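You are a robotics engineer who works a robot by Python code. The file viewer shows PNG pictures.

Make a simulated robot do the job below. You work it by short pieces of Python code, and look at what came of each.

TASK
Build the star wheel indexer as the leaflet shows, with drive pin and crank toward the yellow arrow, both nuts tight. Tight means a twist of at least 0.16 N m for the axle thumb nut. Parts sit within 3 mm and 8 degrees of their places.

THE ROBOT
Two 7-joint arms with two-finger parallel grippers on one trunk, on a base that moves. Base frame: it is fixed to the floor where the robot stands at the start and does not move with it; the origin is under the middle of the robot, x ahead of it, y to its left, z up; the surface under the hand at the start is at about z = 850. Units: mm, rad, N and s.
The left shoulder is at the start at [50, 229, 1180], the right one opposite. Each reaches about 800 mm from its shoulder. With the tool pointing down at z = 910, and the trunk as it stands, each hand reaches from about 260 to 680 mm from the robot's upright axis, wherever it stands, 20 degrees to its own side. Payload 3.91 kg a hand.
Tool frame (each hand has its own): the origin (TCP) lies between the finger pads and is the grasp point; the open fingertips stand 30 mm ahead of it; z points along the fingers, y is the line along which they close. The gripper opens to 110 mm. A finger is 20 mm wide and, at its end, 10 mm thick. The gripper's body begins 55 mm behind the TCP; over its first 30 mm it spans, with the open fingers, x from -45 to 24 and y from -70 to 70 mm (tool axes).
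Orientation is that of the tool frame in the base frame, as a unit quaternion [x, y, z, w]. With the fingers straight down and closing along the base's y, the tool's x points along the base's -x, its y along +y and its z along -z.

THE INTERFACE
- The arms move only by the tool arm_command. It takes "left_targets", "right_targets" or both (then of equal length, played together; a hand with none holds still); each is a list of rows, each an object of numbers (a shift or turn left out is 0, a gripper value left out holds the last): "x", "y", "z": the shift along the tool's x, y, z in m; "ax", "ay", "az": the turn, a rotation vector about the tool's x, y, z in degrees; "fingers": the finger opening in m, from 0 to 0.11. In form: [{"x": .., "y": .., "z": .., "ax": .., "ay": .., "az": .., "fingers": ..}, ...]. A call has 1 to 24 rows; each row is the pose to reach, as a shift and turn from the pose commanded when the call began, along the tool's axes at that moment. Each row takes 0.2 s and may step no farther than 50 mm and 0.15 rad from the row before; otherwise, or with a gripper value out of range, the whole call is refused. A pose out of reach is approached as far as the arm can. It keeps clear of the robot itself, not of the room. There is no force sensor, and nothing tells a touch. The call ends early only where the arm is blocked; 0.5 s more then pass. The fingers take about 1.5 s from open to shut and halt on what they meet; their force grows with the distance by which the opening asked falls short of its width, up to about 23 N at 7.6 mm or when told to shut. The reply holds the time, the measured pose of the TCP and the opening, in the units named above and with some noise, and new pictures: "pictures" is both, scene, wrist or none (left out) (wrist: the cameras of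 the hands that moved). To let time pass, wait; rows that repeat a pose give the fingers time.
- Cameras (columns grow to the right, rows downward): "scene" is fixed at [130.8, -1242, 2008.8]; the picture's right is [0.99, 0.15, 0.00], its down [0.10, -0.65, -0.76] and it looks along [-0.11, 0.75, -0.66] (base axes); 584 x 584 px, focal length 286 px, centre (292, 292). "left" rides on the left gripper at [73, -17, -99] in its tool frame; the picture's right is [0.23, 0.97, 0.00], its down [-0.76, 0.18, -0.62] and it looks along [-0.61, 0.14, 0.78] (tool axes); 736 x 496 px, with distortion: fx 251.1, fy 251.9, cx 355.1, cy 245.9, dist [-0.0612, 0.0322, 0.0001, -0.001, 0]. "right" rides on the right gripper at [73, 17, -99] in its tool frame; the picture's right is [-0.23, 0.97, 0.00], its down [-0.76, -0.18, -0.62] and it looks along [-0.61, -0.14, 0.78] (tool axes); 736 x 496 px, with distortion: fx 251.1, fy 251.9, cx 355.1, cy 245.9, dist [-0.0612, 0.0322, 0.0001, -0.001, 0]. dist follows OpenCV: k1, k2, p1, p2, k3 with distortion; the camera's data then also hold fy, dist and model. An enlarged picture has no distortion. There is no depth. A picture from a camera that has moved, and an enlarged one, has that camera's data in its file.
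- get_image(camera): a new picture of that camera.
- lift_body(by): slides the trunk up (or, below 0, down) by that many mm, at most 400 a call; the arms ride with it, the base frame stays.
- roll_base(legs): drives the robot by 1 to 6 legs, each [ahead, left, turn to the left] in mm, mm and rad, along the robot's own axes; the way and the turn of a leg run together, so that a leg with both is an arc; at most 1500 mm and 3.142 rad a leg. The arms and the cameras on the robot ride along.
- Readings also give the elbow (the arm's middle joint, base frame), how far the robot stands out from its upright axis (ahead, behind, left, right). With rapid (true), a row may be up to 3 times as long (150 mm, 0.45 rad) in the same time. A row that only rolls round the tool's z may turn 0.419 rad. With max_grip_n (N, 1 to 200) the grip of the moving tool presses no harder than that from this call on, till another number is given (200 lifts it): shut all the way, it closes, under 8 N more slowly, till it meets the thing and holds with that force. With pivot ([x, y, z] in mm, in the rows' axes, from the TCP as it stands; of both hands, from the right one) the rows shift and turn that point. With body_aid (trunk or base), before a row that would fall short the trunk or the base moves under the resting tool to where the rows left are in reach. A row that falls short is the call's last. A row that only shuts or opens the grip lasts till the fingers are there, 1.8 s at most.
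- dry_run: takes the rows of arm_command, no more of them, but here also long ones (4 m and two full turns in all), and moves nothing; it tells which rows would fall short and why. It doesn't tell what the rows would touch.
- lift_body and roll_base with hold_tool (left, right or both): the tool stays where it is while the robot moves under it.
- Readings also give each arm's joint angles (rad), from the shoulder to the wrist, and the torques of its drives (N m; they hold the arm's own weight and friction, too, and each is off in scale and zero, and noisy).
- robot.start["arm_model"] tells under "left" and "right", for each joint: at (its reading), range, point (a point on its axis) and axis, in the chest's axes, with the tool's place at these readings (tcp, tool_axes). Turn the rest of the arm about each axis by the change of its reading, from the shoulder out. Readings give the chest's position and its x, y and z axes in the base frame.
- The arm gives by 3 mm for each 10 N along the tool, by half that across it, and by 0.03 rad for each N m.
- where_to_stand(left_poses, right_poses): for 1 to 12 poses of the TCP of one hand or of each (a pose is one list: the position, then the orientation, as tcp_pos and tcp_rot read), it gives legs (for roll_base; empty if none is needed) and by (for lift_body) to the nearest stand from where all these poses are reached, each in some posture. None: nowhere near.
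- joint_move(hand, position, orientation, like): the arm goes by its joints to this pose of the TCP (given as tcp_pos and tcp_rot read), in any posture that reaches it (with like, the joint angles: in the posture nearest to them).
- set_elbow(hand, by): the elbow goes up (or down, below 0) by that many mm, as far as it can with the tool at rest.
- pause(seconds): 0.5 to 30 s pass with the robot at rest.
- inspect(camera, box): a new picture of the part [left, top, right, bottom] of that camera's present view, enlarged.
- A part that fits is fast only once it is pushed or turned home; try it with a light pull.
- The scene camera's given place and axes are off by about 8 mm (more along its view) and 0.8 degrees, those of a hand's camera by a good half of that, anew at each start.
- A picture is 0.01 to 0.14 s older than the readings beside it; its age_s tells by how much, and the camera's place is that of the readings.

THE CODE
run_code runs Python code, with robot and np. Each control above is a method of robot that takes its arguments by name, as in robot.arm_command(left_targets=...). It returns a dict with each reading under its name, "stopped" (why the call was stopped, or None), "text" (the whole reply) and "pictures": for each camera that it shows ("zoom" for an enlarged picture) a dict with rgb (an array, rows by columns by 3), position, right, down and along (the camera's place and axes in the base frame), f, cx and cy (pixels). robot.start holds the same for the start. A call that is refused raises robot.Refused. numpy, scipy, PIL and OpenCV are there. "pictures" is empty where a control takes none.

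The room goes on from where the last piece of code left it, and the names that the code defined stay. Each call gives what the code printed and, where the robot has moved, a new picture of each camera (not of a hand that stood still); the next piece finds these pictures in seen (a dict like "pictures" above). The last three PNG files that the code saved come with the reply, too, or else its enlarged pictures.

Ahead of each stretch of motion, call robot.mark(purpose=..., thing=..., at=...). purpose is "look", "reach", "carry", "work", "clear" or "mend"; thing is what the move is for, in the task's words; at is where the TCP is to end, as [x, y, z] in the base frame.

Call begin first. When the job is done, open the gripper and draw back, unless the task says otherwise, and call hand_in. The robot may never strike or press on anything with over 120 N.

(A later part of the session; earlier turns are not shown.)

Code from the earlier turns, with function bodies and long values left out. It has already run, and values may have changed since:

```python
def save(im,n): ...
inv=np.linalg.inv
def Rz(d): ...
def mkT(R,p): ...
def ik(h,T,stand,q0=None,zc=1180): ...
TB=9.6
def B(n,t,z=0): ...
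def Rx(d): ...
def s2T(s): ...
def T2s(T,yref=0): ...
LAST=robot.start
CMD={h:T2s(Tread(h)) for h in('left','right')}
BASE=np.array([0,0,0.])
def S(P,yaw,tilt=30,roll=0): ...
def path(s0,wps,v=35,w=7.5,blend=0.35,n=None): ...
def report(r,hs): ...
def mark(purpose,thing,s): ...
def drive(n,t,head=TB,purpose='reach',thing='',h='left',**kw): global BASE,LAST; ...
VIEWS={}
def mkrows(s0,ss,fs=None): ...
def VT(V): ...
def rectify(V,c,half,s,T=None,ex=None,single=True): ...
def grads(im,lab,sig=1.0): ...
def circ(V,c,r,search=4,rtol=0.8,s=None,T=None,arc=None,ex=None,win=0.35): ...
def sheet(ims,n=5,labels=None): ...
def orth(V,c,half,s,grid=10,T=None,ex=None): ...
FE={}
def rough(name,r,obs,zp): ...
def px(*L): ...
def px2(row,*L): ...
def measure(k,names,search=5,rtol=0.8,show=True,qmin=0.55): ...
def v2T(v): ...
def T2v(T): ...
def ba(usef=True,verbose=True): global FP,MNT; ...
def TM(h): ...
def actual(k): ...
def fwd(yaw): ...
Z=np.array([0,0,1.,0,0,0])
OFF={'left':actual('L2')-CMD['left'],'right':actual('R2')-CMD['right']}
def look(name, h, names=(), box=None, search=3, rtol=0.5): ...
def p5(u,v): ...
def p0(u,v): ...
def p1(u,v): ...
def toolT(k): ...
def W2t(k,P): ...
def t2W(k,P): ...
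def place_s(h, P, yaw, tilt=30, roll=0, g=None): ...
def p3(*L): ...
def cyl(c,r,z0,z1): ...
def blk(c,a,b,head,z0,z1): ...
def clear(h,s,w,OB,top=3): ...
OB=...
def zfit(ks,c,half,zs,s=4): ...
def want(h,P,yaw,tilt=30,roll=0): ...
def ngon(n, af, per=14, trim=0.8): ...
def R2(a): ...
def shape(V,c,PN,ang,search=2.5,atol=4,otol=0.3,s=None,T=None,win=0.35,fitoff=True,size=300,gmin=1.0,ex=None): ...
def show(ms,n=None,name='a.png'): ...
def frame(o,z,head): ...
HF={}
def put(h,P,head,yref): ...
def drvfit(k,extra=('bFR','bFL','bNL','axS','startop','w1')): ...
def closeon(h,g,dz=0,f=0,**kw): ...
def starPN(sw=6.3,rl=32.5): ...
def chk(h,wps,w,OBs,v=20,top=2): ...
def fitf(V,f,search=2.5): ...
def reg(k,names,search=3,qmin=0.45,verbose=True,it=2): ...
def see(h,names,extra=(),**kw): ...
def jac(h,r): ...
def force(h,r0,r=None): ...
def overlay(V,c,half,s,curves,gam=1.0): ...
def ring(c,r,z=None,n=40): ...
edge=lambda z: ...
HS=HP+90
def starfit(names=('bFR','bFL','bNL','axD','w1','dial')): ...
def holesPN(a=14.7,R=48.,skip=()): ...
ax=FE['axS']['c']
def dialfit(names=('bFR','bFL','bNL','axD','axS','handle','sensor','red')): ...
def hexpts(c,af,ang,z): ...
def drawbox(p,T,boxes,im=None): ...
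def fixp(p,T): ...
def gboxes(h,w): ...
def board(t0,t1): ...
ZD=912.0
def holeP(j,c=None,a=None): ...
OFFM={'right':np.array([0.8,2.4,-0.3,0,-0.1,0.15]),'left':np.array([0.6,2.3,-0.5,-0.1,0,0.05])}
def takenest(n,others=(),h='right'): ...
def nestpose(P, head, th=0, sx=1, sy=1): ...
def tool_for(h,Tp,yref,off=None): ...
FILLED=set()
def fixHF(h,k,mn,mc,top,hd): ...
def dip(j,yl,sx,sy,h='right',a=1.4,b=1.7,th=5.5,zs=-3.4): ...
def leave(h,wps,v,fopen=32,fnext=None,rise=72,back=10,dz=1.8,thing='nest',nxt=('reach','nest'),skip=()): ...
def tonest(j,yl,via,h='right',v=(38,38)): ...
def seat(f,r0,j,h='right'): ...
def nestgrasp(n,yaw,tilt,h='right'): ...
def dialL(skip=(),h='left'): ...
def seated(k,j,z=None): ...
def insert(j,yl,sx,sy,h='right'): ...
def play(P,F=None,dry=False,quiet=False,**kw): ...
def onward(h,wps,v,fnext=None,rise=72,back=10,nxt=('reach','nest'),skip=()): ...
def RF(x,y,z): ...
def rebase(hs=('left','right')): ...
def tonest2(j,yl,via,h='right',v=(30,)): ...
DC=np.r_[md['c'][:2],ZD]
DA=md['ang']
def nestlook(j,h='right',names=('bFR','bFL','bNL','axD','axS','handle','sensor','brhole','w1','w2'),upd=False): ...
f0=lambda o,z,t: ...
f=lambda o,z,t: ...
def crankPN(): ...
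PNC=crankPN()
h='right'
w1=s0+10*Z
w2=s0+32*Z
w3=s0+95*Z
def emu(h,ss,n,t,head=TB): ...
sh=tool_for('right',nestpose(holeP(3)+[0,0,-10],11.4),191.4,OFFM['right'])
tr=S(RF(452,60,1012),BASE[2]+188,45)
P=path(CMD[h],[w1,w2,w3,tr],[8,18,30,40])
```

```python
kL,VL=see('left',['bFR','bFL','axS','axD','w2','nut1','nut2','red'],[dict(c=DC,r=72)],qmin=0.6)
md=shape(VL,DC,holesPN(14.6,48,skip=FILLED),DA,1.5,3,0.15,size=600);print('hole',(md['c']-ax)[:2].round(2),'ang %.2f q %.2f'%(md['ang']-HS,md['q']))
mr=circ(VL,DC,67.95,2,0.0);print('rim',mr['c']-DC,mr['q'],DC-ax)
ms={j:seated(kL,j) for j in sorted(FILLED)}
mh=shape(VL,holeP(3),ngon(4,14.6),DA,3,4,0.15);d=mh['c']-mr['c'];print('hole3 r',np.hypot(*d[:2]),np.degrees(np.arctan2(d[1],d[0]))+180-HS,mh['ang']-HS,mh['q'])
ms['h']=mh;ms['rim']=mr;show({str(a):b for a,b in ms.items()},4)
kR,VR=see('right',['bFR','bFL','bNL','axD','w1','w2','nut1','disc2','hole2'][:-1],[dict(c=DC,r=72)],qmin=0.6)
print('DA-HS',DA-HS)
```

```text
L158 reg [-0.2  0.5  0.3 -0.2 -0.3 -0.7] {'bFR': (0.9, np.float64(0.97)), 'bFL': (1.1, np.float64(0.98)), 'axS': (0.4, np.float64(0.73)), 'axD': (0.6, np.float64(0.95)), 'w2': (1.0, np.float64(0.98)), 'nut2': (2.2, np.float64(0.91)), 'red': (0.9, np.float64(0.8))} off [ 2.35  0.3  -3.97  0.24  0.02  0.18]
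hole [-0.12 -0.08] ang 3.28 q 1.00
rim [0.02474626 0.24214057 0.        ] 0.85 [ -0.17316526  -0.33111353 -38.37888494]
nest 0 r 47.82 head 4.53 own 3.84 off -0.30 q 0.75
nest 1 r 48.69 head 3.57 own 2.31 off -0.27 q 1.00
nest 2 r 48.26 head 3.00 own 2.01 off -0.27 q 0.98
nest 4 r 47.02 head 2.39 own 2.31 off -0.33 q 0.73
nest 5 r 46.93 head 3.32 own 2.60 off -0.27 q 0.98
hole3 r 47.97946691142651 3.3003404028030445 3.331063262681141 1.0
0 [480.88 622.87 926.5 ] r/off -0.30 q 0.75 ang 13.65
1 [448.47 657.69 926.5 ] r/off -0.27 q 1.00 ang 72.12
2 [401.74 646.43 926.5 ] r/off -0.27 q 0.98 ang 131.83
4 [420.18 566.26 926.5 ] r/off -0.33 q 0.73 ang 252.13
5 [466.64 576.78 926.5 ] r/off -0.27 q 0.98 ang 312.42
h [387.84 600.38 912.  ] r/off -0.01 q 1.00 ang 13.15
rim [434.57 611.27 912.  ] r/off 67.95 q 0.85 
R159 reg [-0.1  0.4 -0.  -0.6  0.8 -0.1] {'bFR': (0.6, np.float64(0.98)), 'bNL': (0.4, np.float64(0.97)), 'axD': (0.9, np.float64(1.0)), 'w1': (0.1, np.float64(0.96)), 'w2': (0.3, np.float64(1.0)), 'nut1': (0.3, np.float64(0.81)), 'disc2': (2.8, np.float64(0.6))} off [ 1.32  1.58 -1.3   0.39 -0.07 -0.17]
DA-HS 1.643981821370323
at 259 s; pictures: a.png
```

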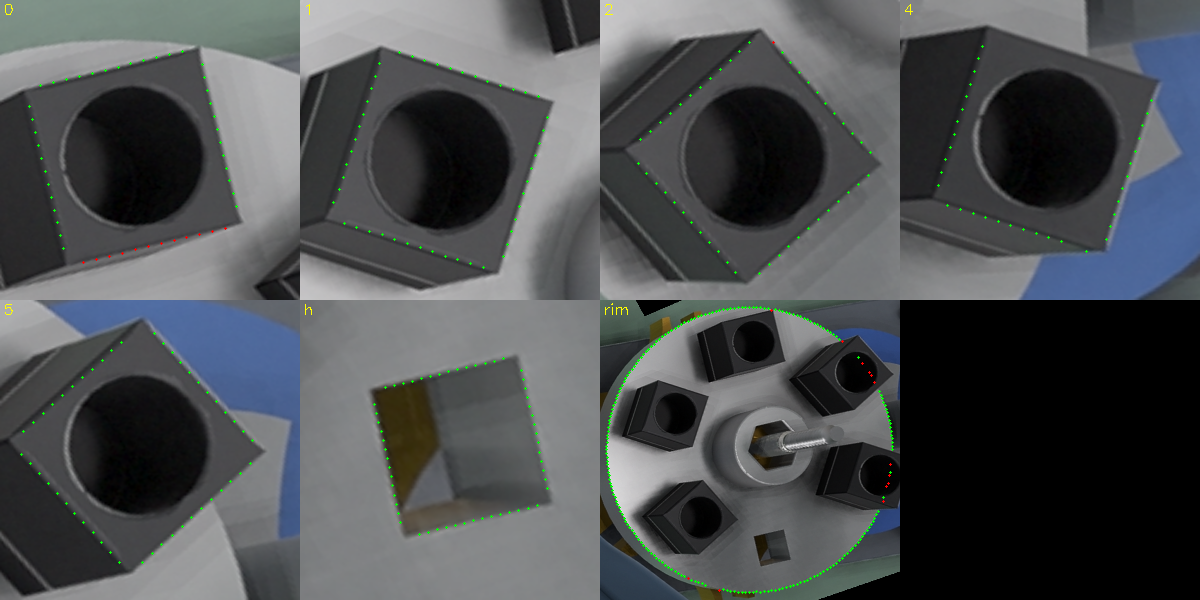

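```python
DA=HS+3.3;DC=np.r_[ax[:2]+[-0.12,-0.08],ZD]
yl=DA+180
OFFM_r=OFFM['right'].copy()
tonest2(3,yl,[])
```

```text
clearance [((16.1, 'dial', 'tip1'), 7), ((19.7, 'h4', 'tip1'), 6)] part 41.7 8
right t=261.2 at [388.2 601.1 934.  193.6  45.1  -0.7] err [ 0.2   2.71 -1.88  0.49 -0.28 -0.32] w 23.4 q [1.574, -0.122, -1.871, 1.813, 0.749, -1.557, -1.154] tq [11.76, -0.09, 6.91, -0.86, -0.78, -0.22, 0.0] elb [363.1, 306.8, 1179.2] chest [-11.7, 421.9, 1182.3]
off [ 0.9   3.38 -2.11  0.49 -0.15 -0.24] rim [-0.14 -0.37] 0.6 | nest shift -0.04 [0.06 0.03] dang -0.0 off -0.01 r 9.21
peg - hole [0.37 1.21 5.49] yaw 0.49 axis [ 0.03 -0.33]
at 261 s; pictures: scene, right, a.png
```

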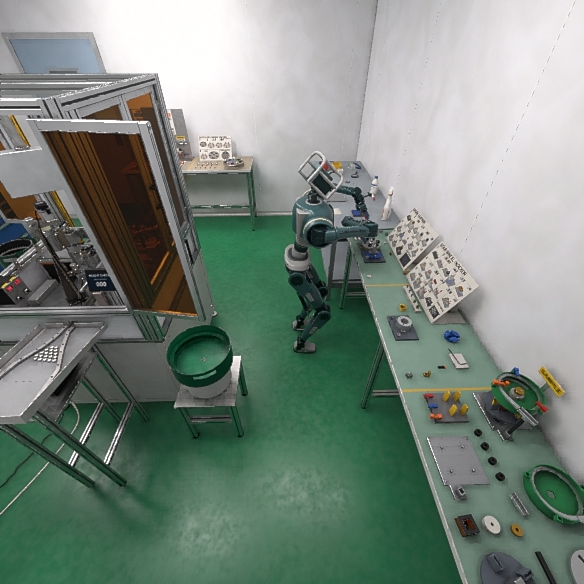

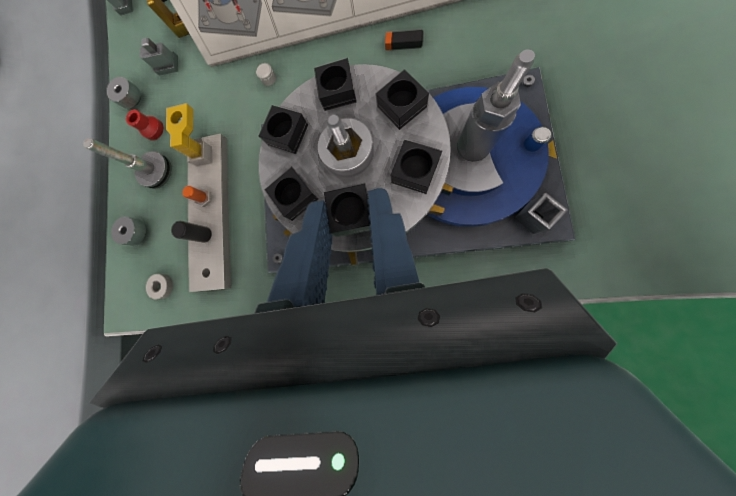

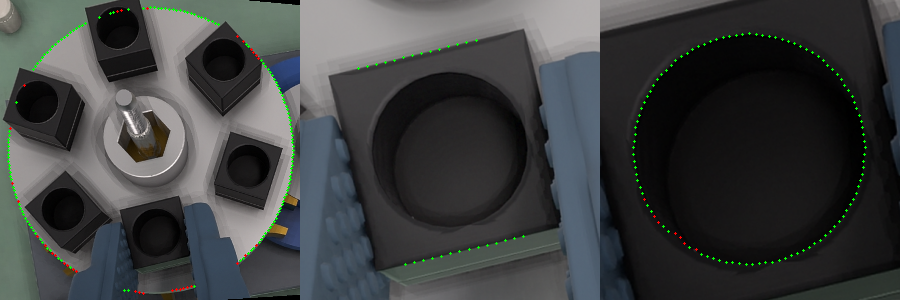

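```python
h='right';j=3
f,r0=dip(j,yl,1,1,h);F=force(h,r0)
k,mn,mc,top,hd=nestlook(j,h,upd=False);Tp=toolT(k)@HF[h];cz=(Tp@[7,7,0,1])[2]-ZD;sh=np.linalg.norm((mc['c']-top)[:2]);print('corner z',cz.round(2),'slip',sh.round(2))
m1=seated(k,0);m2=seated(k,1);m3=seated(k,5)
```

```text
right t=263.1 at [391.2 601.8 925.9 193.3  41.1   3.4] err [ 1.16  0.62 -1.12  0.35 -0.36 -0.25] w 23.4 q [1.567, -0.148, -1.855, 1.737, 0.841, -1.559, -1.244] tq [13.14, 0.4, 7.58, -1.84, -1.11, -0.17, -0.08] elb [362.3, 313.5, 1174.7] chest [-12.0, 421.6, 1182.3]
force [-1.4 -1.1 -1.1]
off [ 0.22  1.16 -1.6   0.32 -0.4  -0.26] rim [ 0.01 -0.21] 0.51 | nest shift -0.16 [ 0.02 -0.04] dang 1.1 off -0.24 r 9.09
peg - hole [ 0.68  0.34 -2.69] yaw -0.06 axis [4.14 3.7 ]
corner z -3.64 slip 0.04
nest 0 r 47.13 head 2.92 own 3.46 off -0.22 q 1.00
nest 1 r 47.66 head 3.32 own 2.04 off -0.26 q 0.75
nest 5 r 47.84 head 2.54 own 2.11 off -0.22 q 0.96
at 263 s; pictures: scene, right, a.png
```

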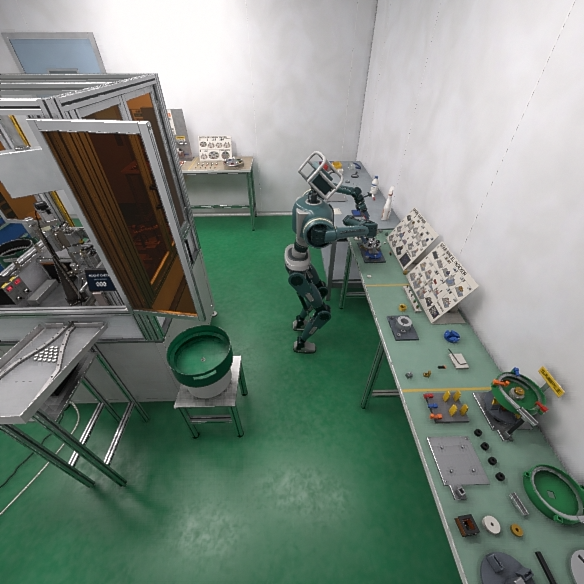

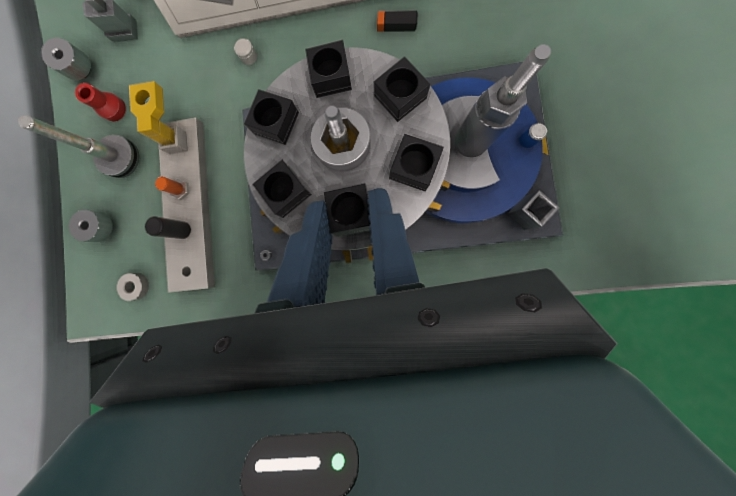

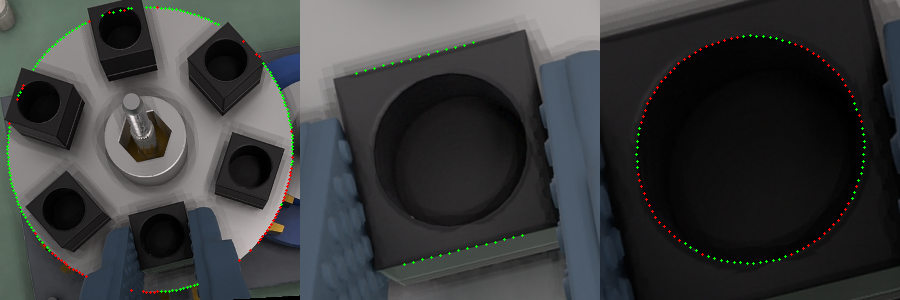

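```python
off=np.array([0.3,1.3,-1.4,0.3,-0.35,-0.15])
def g(da,o,z,t):
    hd_=HS+da;return tool_for(h,nestpose(holeP(3,a=hd_)+Rz(hd_)@[o,o,0]+[0,0,z],hd_,t,1,1),yl,off)
P=np.array([g(3.0,1.1,-4.8,4.2),g(2.4,0.8,-6.2,2.6),g(1.6,0.5,-7.6,1.2),g(0.8,0.3,-8.8,0),g(0.1,0.2,-9.8,0)])
play({h:P});print('force',force(h,r0))
DA=HS+0.3
k,mn,mc,top,hd=nestlook(j,h,upd=False)
m1=seated(k,0);m2=seated(k,1);m3=seated(k,5)
```

```text
right t=264.4 at [388.7 603.3 919.3 190.   45.4  -0.2] err [ 0.58  1.17 -0.58  0.41 -0.24 -0.03] w 23.4 q [1.538, -0.168, -1.892, 1.749, 0.745, -1.59, -1.114] tq [10.99, -0.76, 6.48, -1.64, -1.05, 0.11, 0.02] elb [359.7, 318.3, 1165.8] chest [-12.2, 421.5, 1182.3]
force [-2.4 -2.5  2.6]
off [ 0.76  1.73 -0.4   0.4  -0.24  0.06] rim [0.25 0.19] 0.66 | nest shift -0.05 [ 0.05 -0.01] dang 0.1 off -0.01 r 9.21
peg - hole [ 0.76  0.64 -8.8 ] yaw -0.10 axis [-0.11  0.21]
nest 0 r 47.06 head 0.62 own 0.74 off -0.17 q 1.00
nest 1 r 47.53 head 0.90 own -0.51 off 0.00 q 0.75
nest 5 r 47.53 head -0.19 own -0.48 off -0.18 q 0.83
at 264 s; pictures: scene, right, a.png
```

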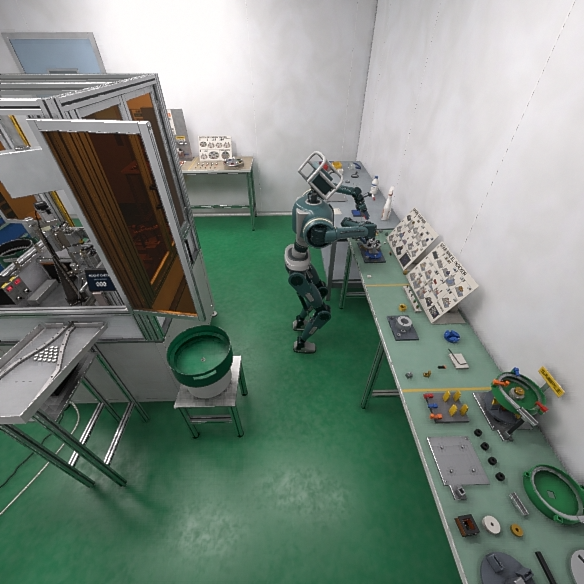

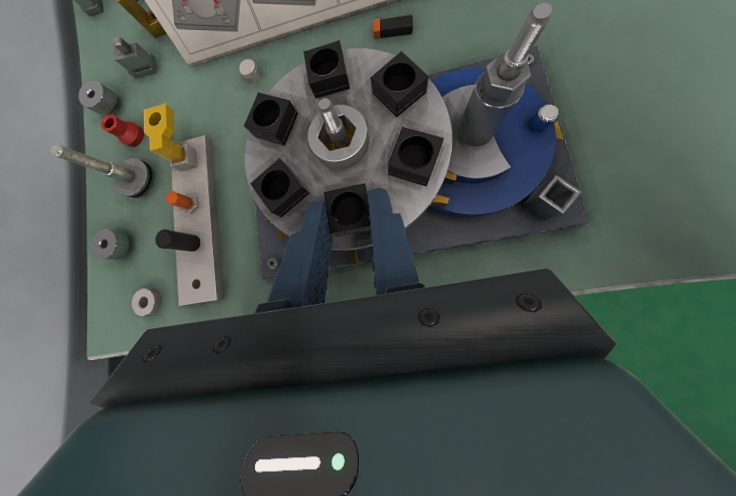

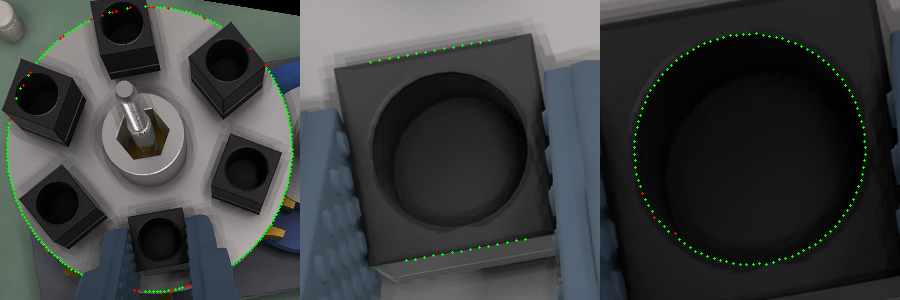

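```python
kS,VS=see('right',['bFL','bNL','axD','axS','handle','sensor','brhole','w2'],[dict(c=np.array([413,468,880.]),r=28),dict(c=np.array([450,522.7,940.]),r=24),dict(c=np.array([457.9,477.5,896.]),r=12)],qmin=0.7)
a=orth(VS,np.array([413,468,880.]),24,14,5);b=orth(VS,np.array([450,522.7,941.6]),24,14,5)
save(np.hstack([a,b]),'a.png')
for kk in ('R159',):
    V=VIEWS[kk];print(len(V['ts']))
```

```text
R163 reg [-0.6 -0.6  0.4 -0.5  0.8 -2.4] {'bNL': (0.3, np.float64(0.97)), 'axD': (0.6, np.float64(1.0)), 'axS': (0.2, np.float64(1.0)), 'brhole': (0.7, np.float64(0.83)), 'w2': (0.1, np.float64(0.98))} off [ 0.78  1.7  -0.42  0.4  -0.25  0.05]
6
at 264 s; pictures: a.png
```

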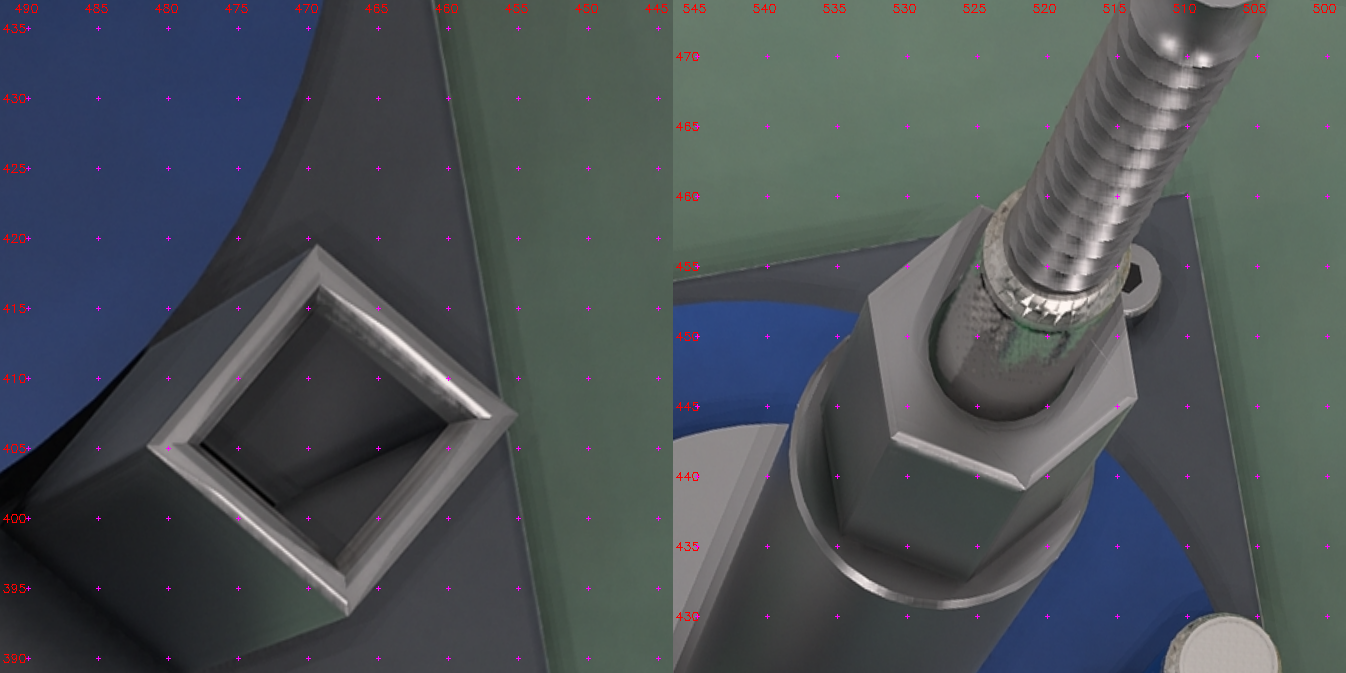

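```python
FILLED.add(3);h='right'
OB['axD']=np.vstack([cyl(FE['axD']['c'],5,940,967.4),cyl(FE['axD']['c'],12,880,942)])
yw=215
def washgrasp(n,yaw,h,u=5,z=855.0): return S(np.r_[(FE[n]['c']+u*fwd(yaw))[:2],z],yaw,30)
sw=washgrasp('w1',yw,h)
via=S(B(455,420,1003),200,40)-OFFM[h]
leave(h,[via,sw+75*Z-OFFM[h],sw+20*Z-OFFM[h]],[40,40,18],fopen=32,fnext=40,rise=70,back=12,dz=0.6,nxt=('reach','washer'))
k,V=see(h,['w1'],[dict(c=FE['w1']['c'],r=17)],qmin=0.7)
m=circ(V,FE['w1']['c'],12.97,2,0.5);m2=circ(V,m['c'],4.8,1,1.2);show(dict(o=m,i=m2));print(actual(k),sw)
```

```text
clearance [((23.1, 'h3', 'tip1'), 2), ((44.9, 'h3', 'tip-1'), 3), ((59.7, 'h3', 'tip-1'), 4)] 17
right t=269.0 at [415.9 285.5 873.7 215.7  29.9  -0.4] err [ 0.75  1.03 -1.9   0.65 -0.18 -0.27] w 39.8 q [1.567, 1.159, -2.056, 2.314, 0.768, -0.871, -2.152] tq [8.96, 0.56, 5.69, 0.31, -0.23, 0.42, -0.04] elb [254.2, -49.0, 1174.4] chest [-12.4, 422.1, 1183.1]
R164 reg [-2.7 -0.5 -0.2  0.3 -0.7 -0.1] {'w1': (0.3, np.float64(0.83))} off [ 0.56  1.61 -2.25  0.66 -0.22 -0.23]
o [411.83 283.74 856.49] r/off 13.01 q 0.83 
i [412.17 283.35 856.49] r/off 4.93 q 0.65 
[415.68524356 286.04495163 873.34893767 215.66306969  29.90305201  -0.32299921] [415.92500592 286.63296837 855.         215.          30.           0.        ]
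at 269 s; pictures: scene, right, a.png
```

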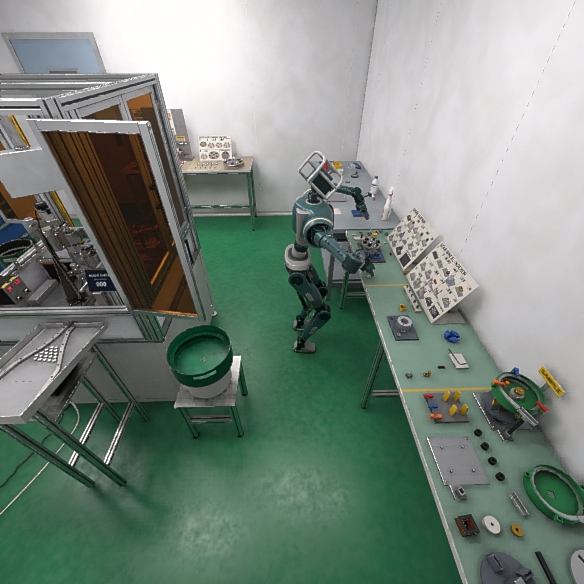

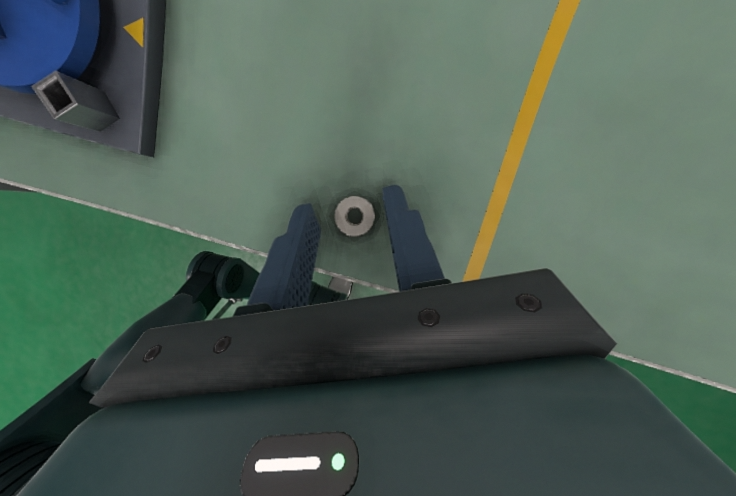

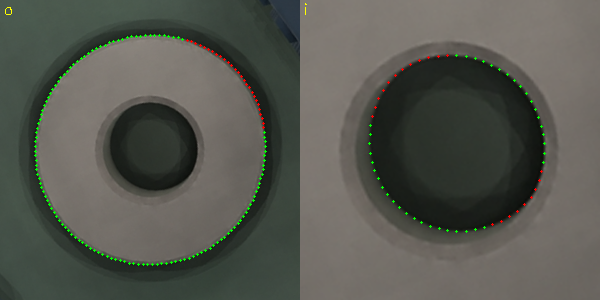

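```python
def takeround(n,h,sw,rs,v=10,dzoff=None,f=0,**kw):
    s1=sw-OFF[h];s1[3:]=CMD[h][3:]
    if dzoff is not None:s1[2]=sw[2]-dzoff
    play({h:path(CMD[h],[s1],v)})
    k,V=see(h,[n],[dict(c=FE[n]['c'],r=FE[n]['r']+4)],qmin=0.6)
    m=circ(V,FE[n]['c'],FE[n]['r'],2,0.5);g=W2t(k,m['c']);print('r',m['r'].round(2),'g',g.round(2),'tip',actual(k).round(1))
    assert abs(g[1])<3.5
    HF[h]=inv(toolT(k))@frame(m['c'],[0,0,1],actual(k)[3]+180);HF[h][1,3]=0
    closeon(h,g,f=f,**kw);assert rs[0]<LAST[h+'_width']<rs[1]
    OB.pop(n,None);return k
k=takeround('w1','right',sw,(22,28),dzoff=-1.6)
```

```text
right t=270.0 at [419.5 287.4 856.4 215.7  29.9  -0.4] err [ 4.11  2.34 -0.2   0.65 -0.18 -0.27] w 39.8 q [1.517, 1.131, -2.061, 2.276, 0.709, -0.843, -2.122] tq [8.49, 0.2, 5.81, 0.86, -0.4, 0.25, 0.0] elb [258.2, -45.0, 1167.1] chest [-12.3, 422.1, 1183.1]
R165 reg [ 0.3  0.4 -0.1 -0.6 -0.1 -0. ] {'w1': (0.1, np.float64(0.77))} off [ 2.84  2.14 -0.48  0.65 -0.11 -0.21]
r 13.09 g [-6.01 -0.96 26.1 ] tip [418.2 287.2 856.1 215.6  30.   -0.3]
right t=270.9 at [417.3 287.3 856.  215.7  29.9  -0.4] err [ 2.46  1.45 -0.6   0.65 -0.18 -0.27] w 24.9 q [1.515, 1.134, -2.061, 2.279, 0.705, -0.846, -2.121] tq [8.63, 0.66, 5.65, 0.93, -0.29, 0.36, -0.03] elb [260.0, -45.2, 1165.2] chest [-12.4, 422.1, 1183.1]
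at 271 s; pictures: scene, right, 988_zoom.png
```

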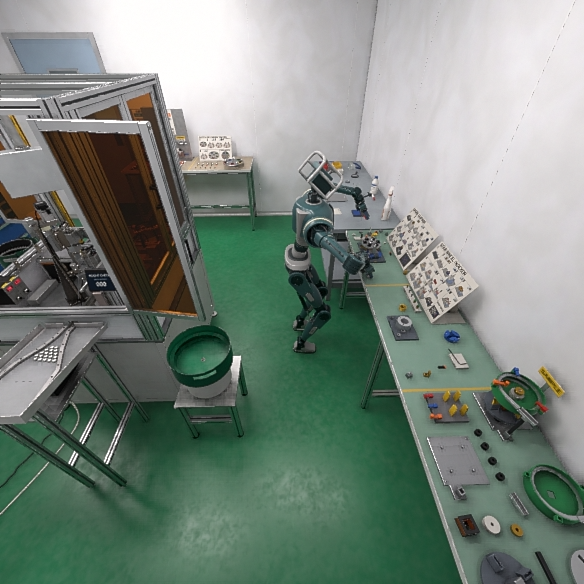

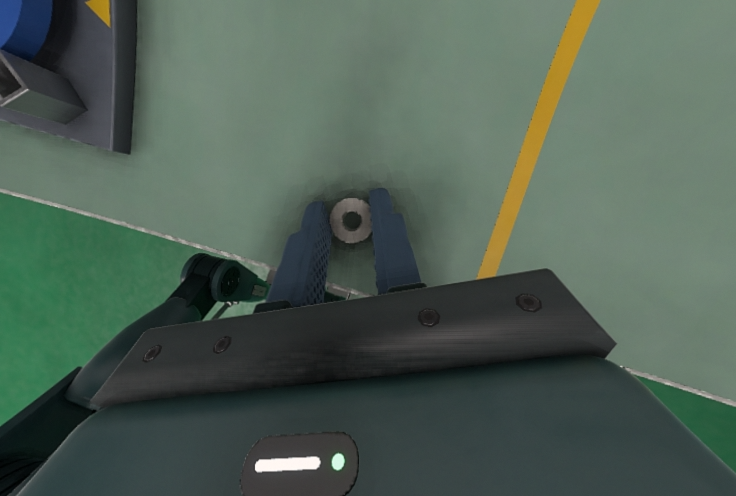

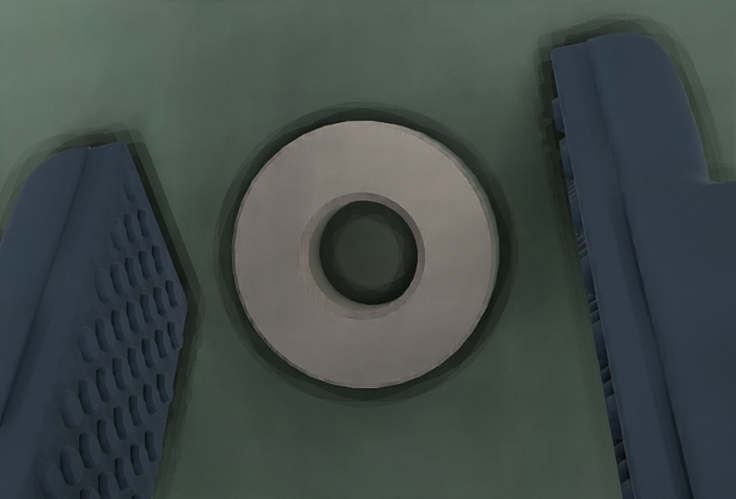

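```python
h='right';s0=CMD[h].copy();wt=S(B(480,270,990),215,30)
mark('carry','washer',wt);play({h:path(s0,[s0+25*Z,wt-OFFM[h]],[15,35])});OFF[h]=OFFM[h].copy()
for n in ('w1',):FE['w1_old']=FE.pop(n)
h='left'
Tp=s2T(CMD[h]+OFF[h])@HF[h];hd=np.degrees(np.arctan2(Tp[1,0],Tp[0,0]));print(Tp.round(3),hd)
k,V=see(h,['bFR','bFL','axS','axD','w2','nut2','red'],[dict(c=(Tp@[17,0,0,1])[:3],r=38),dict(c=DC,r=70)],qmin=0.6)
Tp=toolT(k)@HF[h];hd=np.degrees(np.arctan2(Tp[1,0],Tp[0,0]))
mo=shape(V,Tp[:3,3],PNC,hd,2,2,0.3,size=500);mh=shape(V,Tp[:3,3],ngon(6,18.6),hd,2,2,0.3,size=500);mc=circ(V,(Tp@[40,0,0,1])[:3],4.2,2,0.5)
show(dict(o=mo,h=mh,c=mc));print(Tp[:3,3],hd,(Tp@[40,0,0,1])[:3])
for j in range(6):seated(k,j)
```

```text
right t=272.7 at [427.9 344.5 991.2 215.7  29.8  -0.4] err [ 0.47  0.48  0.58  0.66 -0.28 -0.3 ] w 24.9 q [1.854, 0.981, -1.878, 2.327, 1.203, -1.087, -2.149] tq [9.63, -1.0, 6.3, -1.67, -0.45, 0.43, -0.04] elb [291.8, -14.4, 1228.5] chest [-13.4, 422.1, 1181.3]
[[   0.181    0.983   -0.     389.783]
 [  -0.983    0.181    0.003  836.004]
 [   0.003   -0.       1.    1013.941]
 [   0.       0.       0.       1.   ]] -79.547519118332
L166 reg [-0.2  0.7  0.4  0.1 -0.1 -0.7] {'bFR': (0.9, np.float64(0.95)), 'bFL': (1.2, np.float64(0.97)), 'axS': (0.5, np.float64(0.92)), 'axD': (0.3, np.float64(0.95)), 'w2': (0.9, np.float64(0.95)), 'nut2': (2.2, np.float64(0.91)), 'red': (1.0, np.float64(0.82))} off [ 2.47  0.09 -3.68  0.24  0.05  0.17]
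o [ 389.16  835.78 1014.23] r/off -0.43 q 0.74 ang -79.03
h [ 389.19  835.74 1014.23] r/off -0.02 q 1.00 ang -79.00
c [ 396.69  797.16 1014.33] r/off 4.20 q 1.00 
Traceback (most recent call last):
  File "code119", line 9, in <module>
    show(dict(o=mo,h=mh,c=mc));print(Tp[:3,3],hd,(Tp@[40,0,0,1])[:3])
    ~~~~^^^^^^^^^^^^^^^^^^^^^^
  File "code38", line 42, in show
    save(sheet([m['dbg'] for m in ms.values()],n or min(6,len(ms)),list(ms)),name)
         ~~~~~^^^^^^^^^^^^^^^^^^^^^^^^^^^^^^^^^^^^^^^^^^^^^^^^^^^^^^^^^^^^^^
  File "code20", line 69, in sheet
    return np.vstack([np.hstack(ims[i:i+n]) for i in range(0,len(ims),n)])
                      ~~~~~~~~~^^^^^^^^^^^^
ValueError: all the input array dimensions except for the concatenation axis must match exactly, but along dimension 0, the array at index 0 has size 500 and the array at index 2 has size 300
at 273 s; pictures: scene, right, 996_zoom.png, 997_zoom.png, 998_zoom.png
```

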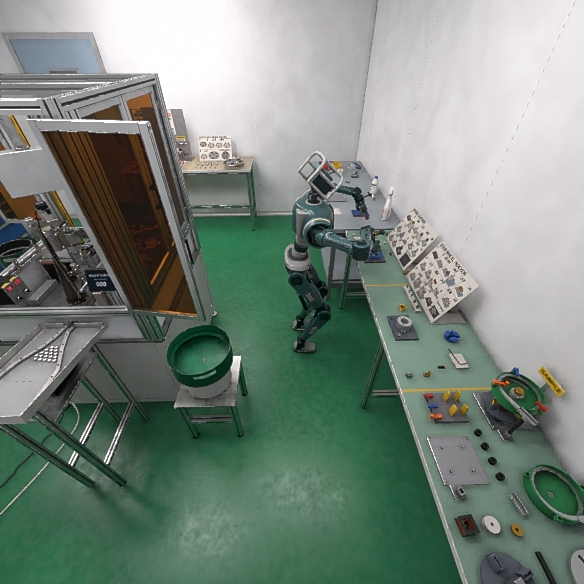

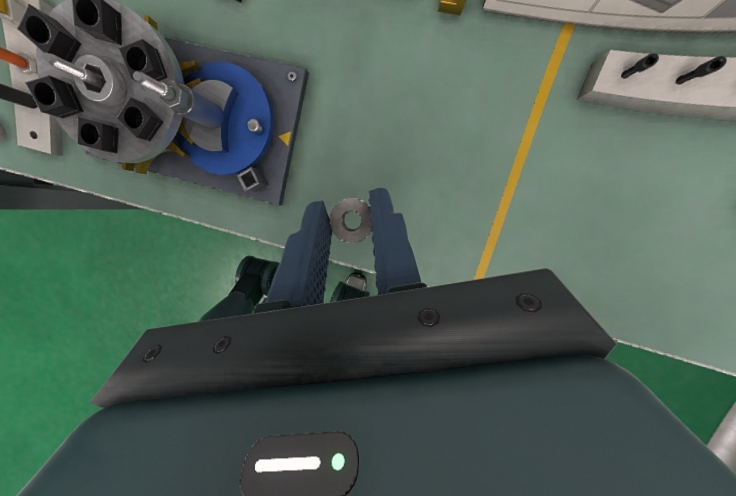

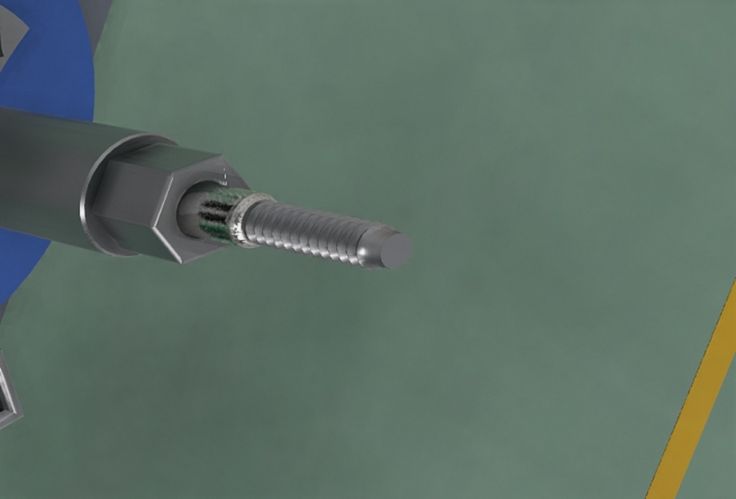

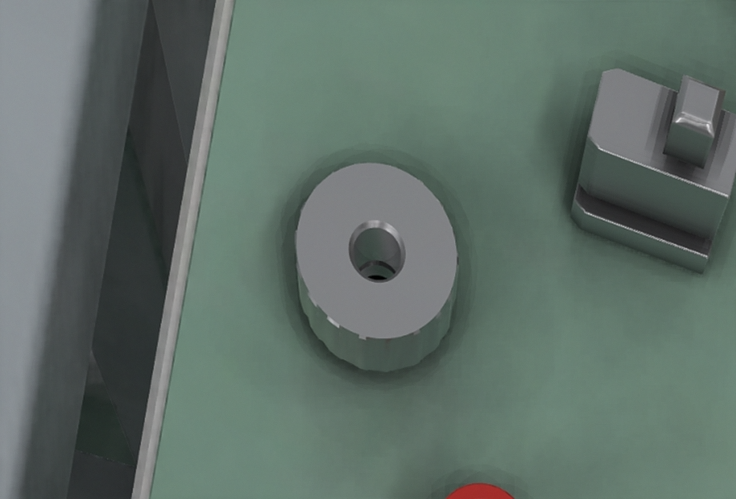

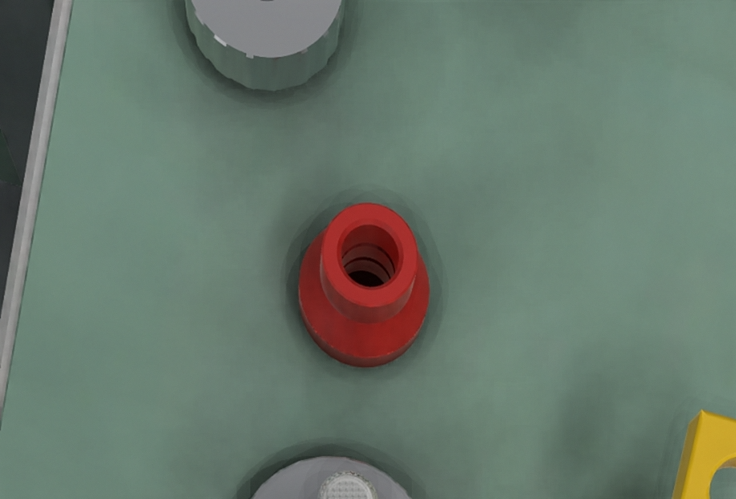

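```python
print(Tp[:3,3],hd,(Tp@[40,0,0,1])[:3], VT(V)[:3,3])
c=(Tp@[17,0,0,1])[:3]
save(orth(V,c,40,11,0),'a.png')
save(np.hstack([mo['dbg'],mh['dbg']]),'b.png')
for j in range(6):seated(k,j)
```

```text
[ 389.90248769  835.78776986 1014.227773  ] -79.54753218776666 [ 397.15925468  796.45166704 1014.32949733] [ 393.17811436  838.80844479 1159.65949483]
nest 0 r 47.85 head 1.94 own 0.71 off -0.09 q 0.73
nest 1 r 48.96 head 0.62 own -0.67 off -0.25 q 1.00
nest 2 r 48.37 head -0.33 own -1.00 off -0.24 q 1.00
nest 3 r 47.05 head -1.50 own 0.24 off -0.14 q 1.00
nest 4 r 46.75 head 0.31 own -0.54 off -0.24 q 1.00
nest 5 r 46.89 head 0.95 own -0.36 off -0.17 q 0.75
at 273 s; pictures: a.png, b.png
```

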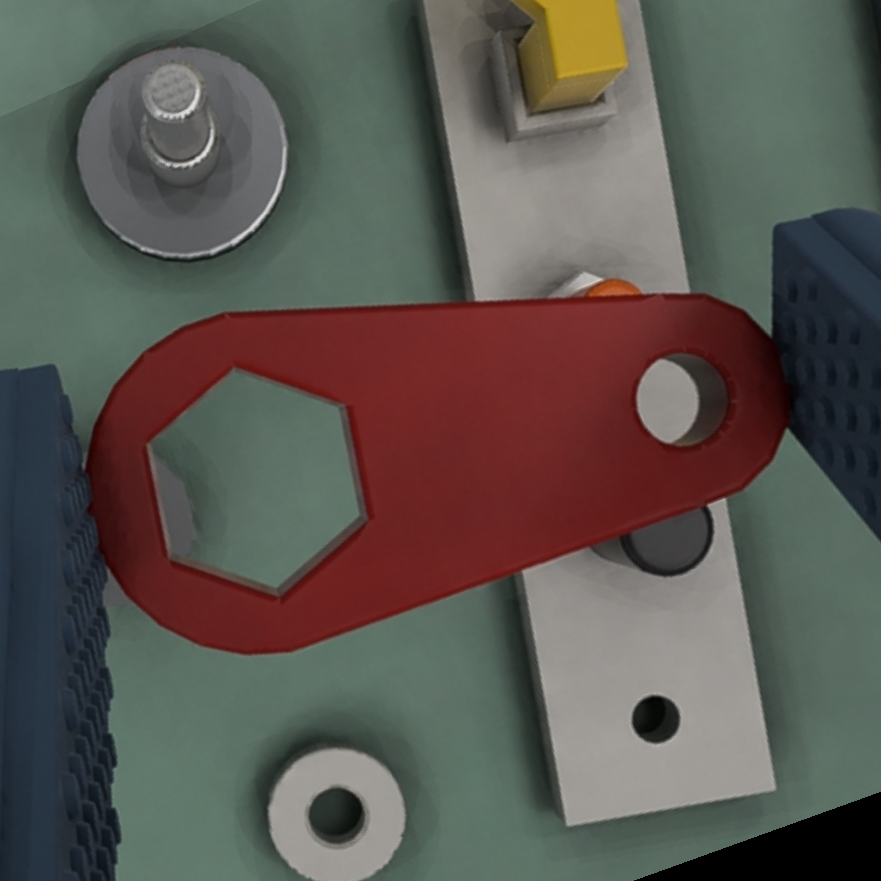

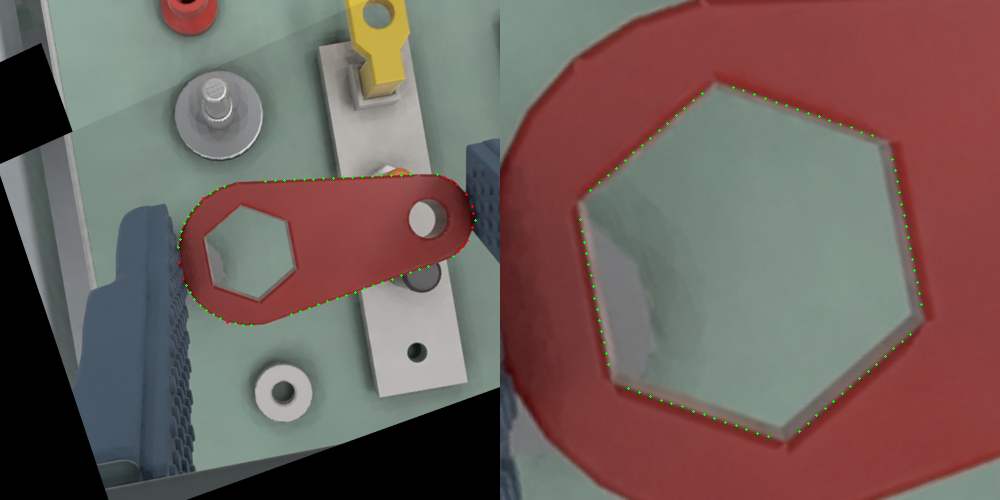

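```python
h='left'
o=VT(V)[:3,3];sc=40/np.linalg.norm(mc['c']-mh['c']);c1=o+(mh['c']-o)*sc;c2=o+(mc['c']-o)*sc;print(sc,c1,c2)
hd=np.degrees(np.arctan2(*(c2-c1)[[1,0]]));print(hd)
HF[h]=inv(toolT(k))@frame(c1,Tp[:3,2],-79.03)
# driver's hex from the right camera's view
mhx=shape(VS,np.r_[FE['axD']['c'][:2],942.0],ngon(6,18),-80.5,2,3,0.3);show(dict(x=mhx))
aD=FE['axD']['c']
OFF[h]=0.5*(OFF[h]+OFFM[h]);OFF[h][2]=-2
for j in range(6):OB['h%d'%j]=blk(holeP(j),24,24,DA+60*j,912,926)
s_hi=put(h,np.r_[aD[:2],990],-80.5,-170);s_lo=put(h,np.r_[aD[:2],958],-80.5,-170)
via=s_hi.copy();via[:3]+=[-12,60,16]
P=path(CMD[h],[via,s_hi,s_lo],[40,22,12])
print([ (s2T(s+OFF[h])@HF[h])[:3,3].round(1) for s in P])
print(min(clear(h,s+OFF[h],65,OB,1)[0] for s in P))
print(ik(h,s2T(s_lo),BASE,LAST['left_joint angles'],1182))
```

```text
1.0177140443874313 [ 389.12436885  835.6849676  1011.65158902] [ 396.75031596  796.41877077 1011.7551153 ]
-79.00932002809233
x [448.91 523.36 942.  ] r/off -0.08 q 0.71 ang -80.63
[array([ 390.8,  823.8, 1013. ]), array([ 397.6,  789. , 1012. ]), array([ 405. ,  751.3, 1010.9]), array([ 412.4,  713.5, 1009.8]), array([ 419.8,  675.8, 1008.7]), array([ 427.2,  638.1, 1007.6]), array([ 434.2,  602.5, 1006. ]), array([ 439.8,  573.7, 1002.8]), array([444.2, 552. , 997.8]), array([447.7, 534.3, 991.7]), array([449.7, 524.5, 983.2]), array([450. , 522.7, 972.2]), array([450. , 522.7, 961.7]), array([450. , 522.7, 958. ])]
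(10.1, 'drv', 'tip-1')
(array([ 1.4 ,  0.34, -1.5 ,  1.91,  0.9 , -1.63, -1.6 ]), 0.0, array([ 281.,  780., 1133.]))
at 273 s; pictures: a.png
```

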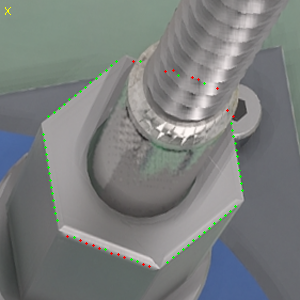

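```python
mark('carry','crank',put(h,np.r_[aD[:2],941],-80.5,-170));play({h:P})
def cranklook(h='left',names=('bFR','bFL','bNL','axS','axD','handle','sensor','brhole'),zh=942.3):
    Tp=s2T(CMD[h]+OFF[h])@HF[h]
    k,V=see(h,names,[dict(c=(Tp@[17,0,0,1])[:3],r=38)],qmin=0.7)
    Tp=toolT(k)@HF[h];hd=np.degrees(np.arctan2(Tp[1,0],Tp[0,0]))
    mh=shape(V,Tp[:3,3],ngon(6,18.9),hd,1.5,2,0.15);mc=circ(V,(Tp@[40,0,0,1])[:3],4.27,1.5,0.2)
    print('crank',Tp[:3,3].round(2),'hd %.2f'%hd,'seen shift',(mh['c']-Tp[:3,3]).round(2),'ang %.2f'%mh['ang'],'len %.2f'%np.linalg.norm(mc['c']-mh['c']),'axis',(Tp[:2,2]*57.3).round(2),'cam',VT(V)[:3,3].round(1))
    return k,V,Tp,mh,mc
k,V,Tp,mh,mc=cranklook()
save(orth(V,np.r_[aD[:2],942.3],20,20,5),'a.png')
kR,VR=see('right',['bFR','axS','axD','disc2'],[dict(c=np.r_[aD[:2],945],r=30),dict(c=(Tp@[40,0,0,1])[:3],r=15),dict(c=np.array([413,468,880.]),r=22)],qmin=0.6)
save(orth(VR,np.r_[aD[0]+3,aD[1]-15,950.],50,8,0),'b.png')
```

```text
left t=275.8 at [ 460.5  505.2  957.  -170.4   29.9    0.1] err [ 3.41 -0.45 -1.37  0.19 -0.12  0.16] w 64.7 q [1.401, 0.321, -1.511, 1.883, 0.897, -1.613, -1.604] tq [12.75, -0.37, 5.23, 1.23, -0.68, 0.07, 0.04] elb [278.5, 780.7, 1133.4] chest [-12.5, 420.8, 1184.3]
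L167 reg [-0.1 -0.6 -0.5  0.4  0.1  0.2] {'bFR': (0.1, np.float64(0.85)), 'axD': (0.1, np.float64(1.0))} off [ 4.2   0.06 -1.88  0.25 -0.1   0.13]
crank [452.66 521.49 958.13] hd -80.32 seen shift [0.01 0.04 0.  ] ang -80.37 len 40.00 axis [0.12 0.05] cam [ 457.2  524.3 1106.1]
R168 reg [-0.6 -0.6  0.8  0.  -0.3 -0.4] {'bFR': (1.1, np.float64(0.98)), 'disc2': (1.0, np.float64(0.68))} off [ 1.1  -0.14 -0.16  0.68 -0.05 -0.17]
at 276 s; pictures: scene, left, a.png, b.png
```

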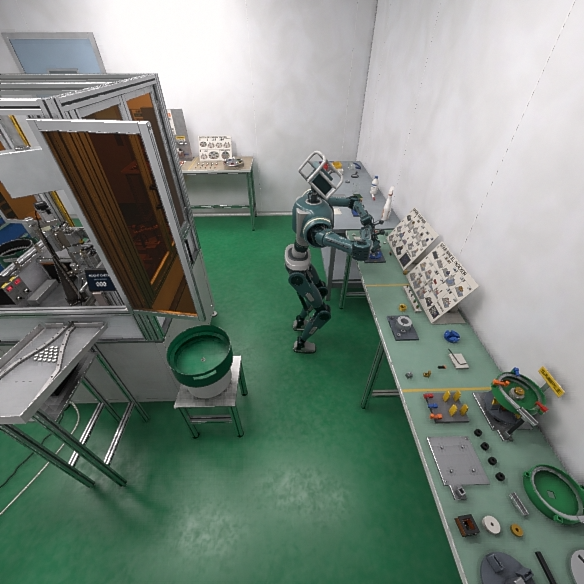

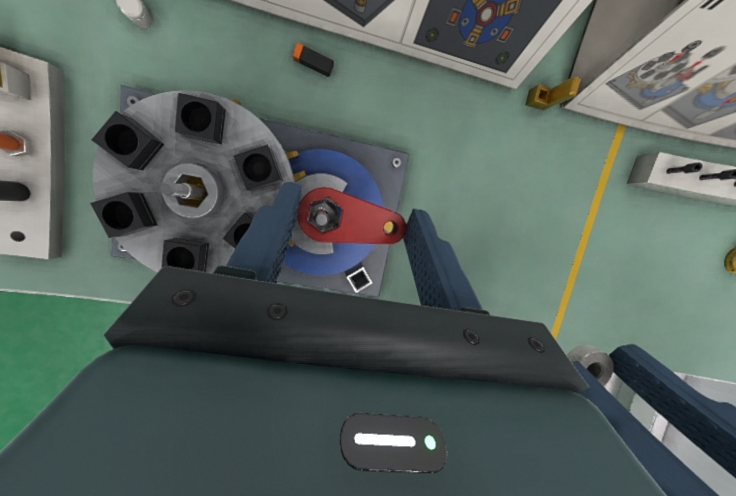

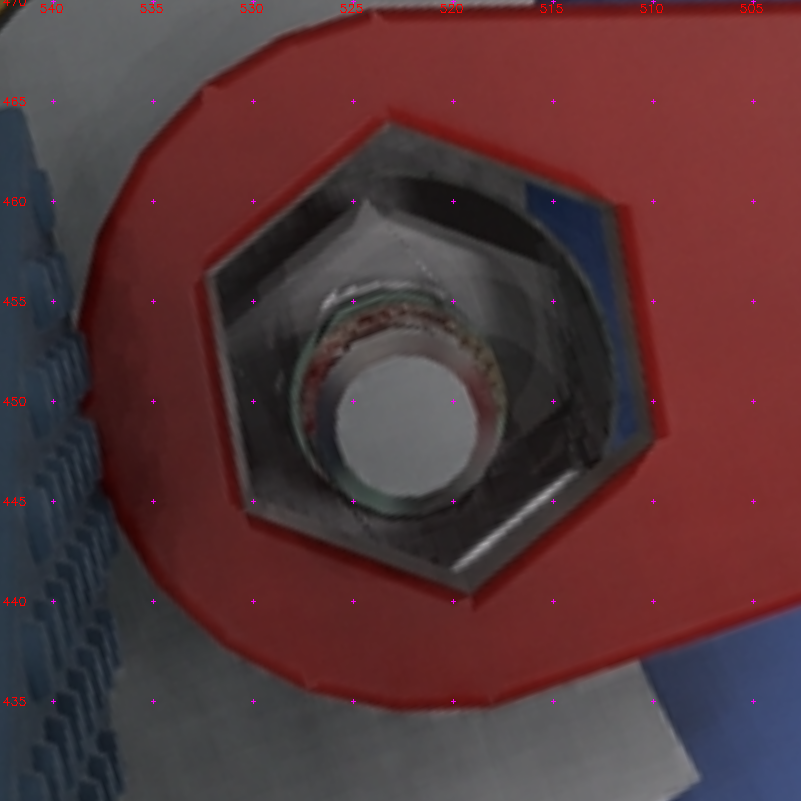

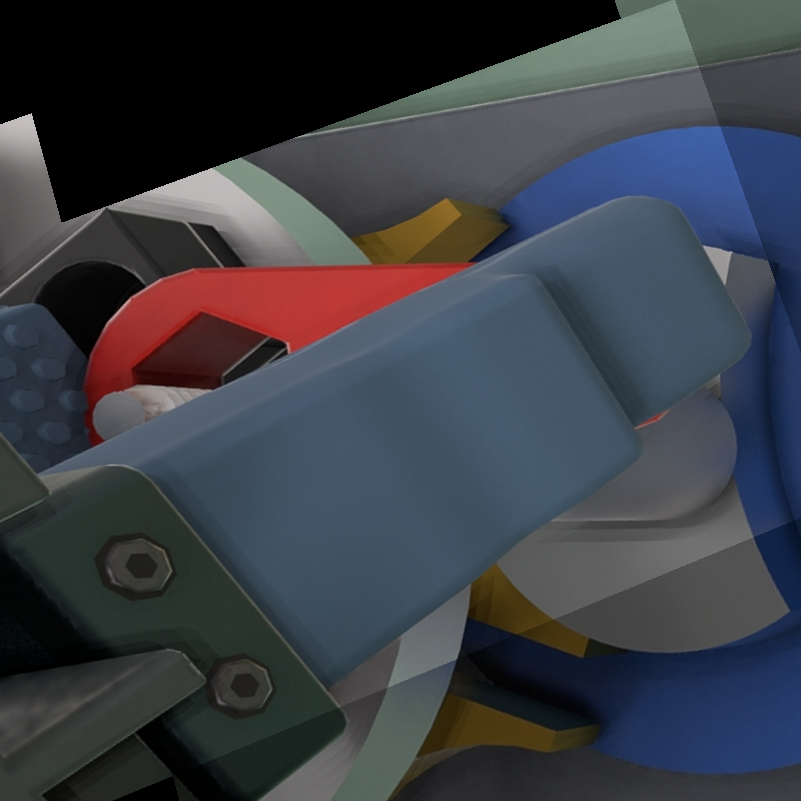

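```python
ZH=941.4;HDC=-80.6
def cpose(o,z,th,lat=0):
    R=Rz(HDC);cn=np.array([0,10.75,-10.]);Rt=Rx(-th);Pc=np.r_[aD[:2],ZH+z]+R@[lat,10.75+o,0]
    return mkT(R@Rt,Pc-R@Rt@cn)
off=OFF[h].copy();off[:2]+=[-0.3,-0.5]
fc=lambda o,z,t,lat=0:tool_for(h,cpose(o,z,t,lat),-170,off)
P=np.array([fc(2.2,4,3),fc(2,2,6),fc(1.8,0,6),fc(1.8,-1.8,6),fc(0.7,-2.2,6),fc(-0.4,-2.2,6),fc(-1.5,-2.2,6)])
r0=LAST;mark('work','crank',fc(0,-12,0));play({h:P});print('force',force(h,r0))
k,V,Tp,mh,mc=cranklook()
print('corner',(Rz(-HDC)@((Tp@[0,10.75,-10,1])[:3]-np.r_[aD[:2],ZH])-[0,10.75,0]).round(2))
save(orth(V,np.r_[aD[:2],ZH],20,20,5),'a.png')
```

```text
left t=277.5 at [ 457.6  506.4  946.3 -170.7   24.5   -0.1] err [ 3.5  -0.78 -3.6   0.16  0.33  0.01] w 64.7 q [1.388, 0.323, -1.489, 1.831, 0.983, -1.604, -1.663] tq [12.38, -0.18, 4.69, 1.21, -0.11, 0.06, 0.07] elb [280.0, 779.2, 1131.0] chest [-12.3, 420.9, 1184.3]
force [1.8 0.2 1.1]
L169 reg [ 1.1 -0.4  0.3 -0.1  0.5  0.1] {'bFR': (0.4, np.float64(0.8)), 'axD': (0.4, np.float64(0.97))} off [ 4.3  -0.32 -3.29  0.06  0.32  0.03]
crank [450.09 522.74 948.84] hd -80.79 seen shift [-0.1   0.01  0.  ] ang -80.78 len 40.00 axis [5.51 0.79] cam [ 468.6  527.4 1095.7]
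corner [-0.06 -0.96 -3.56]
at 277 s; pictures: scene, left, a.png
```

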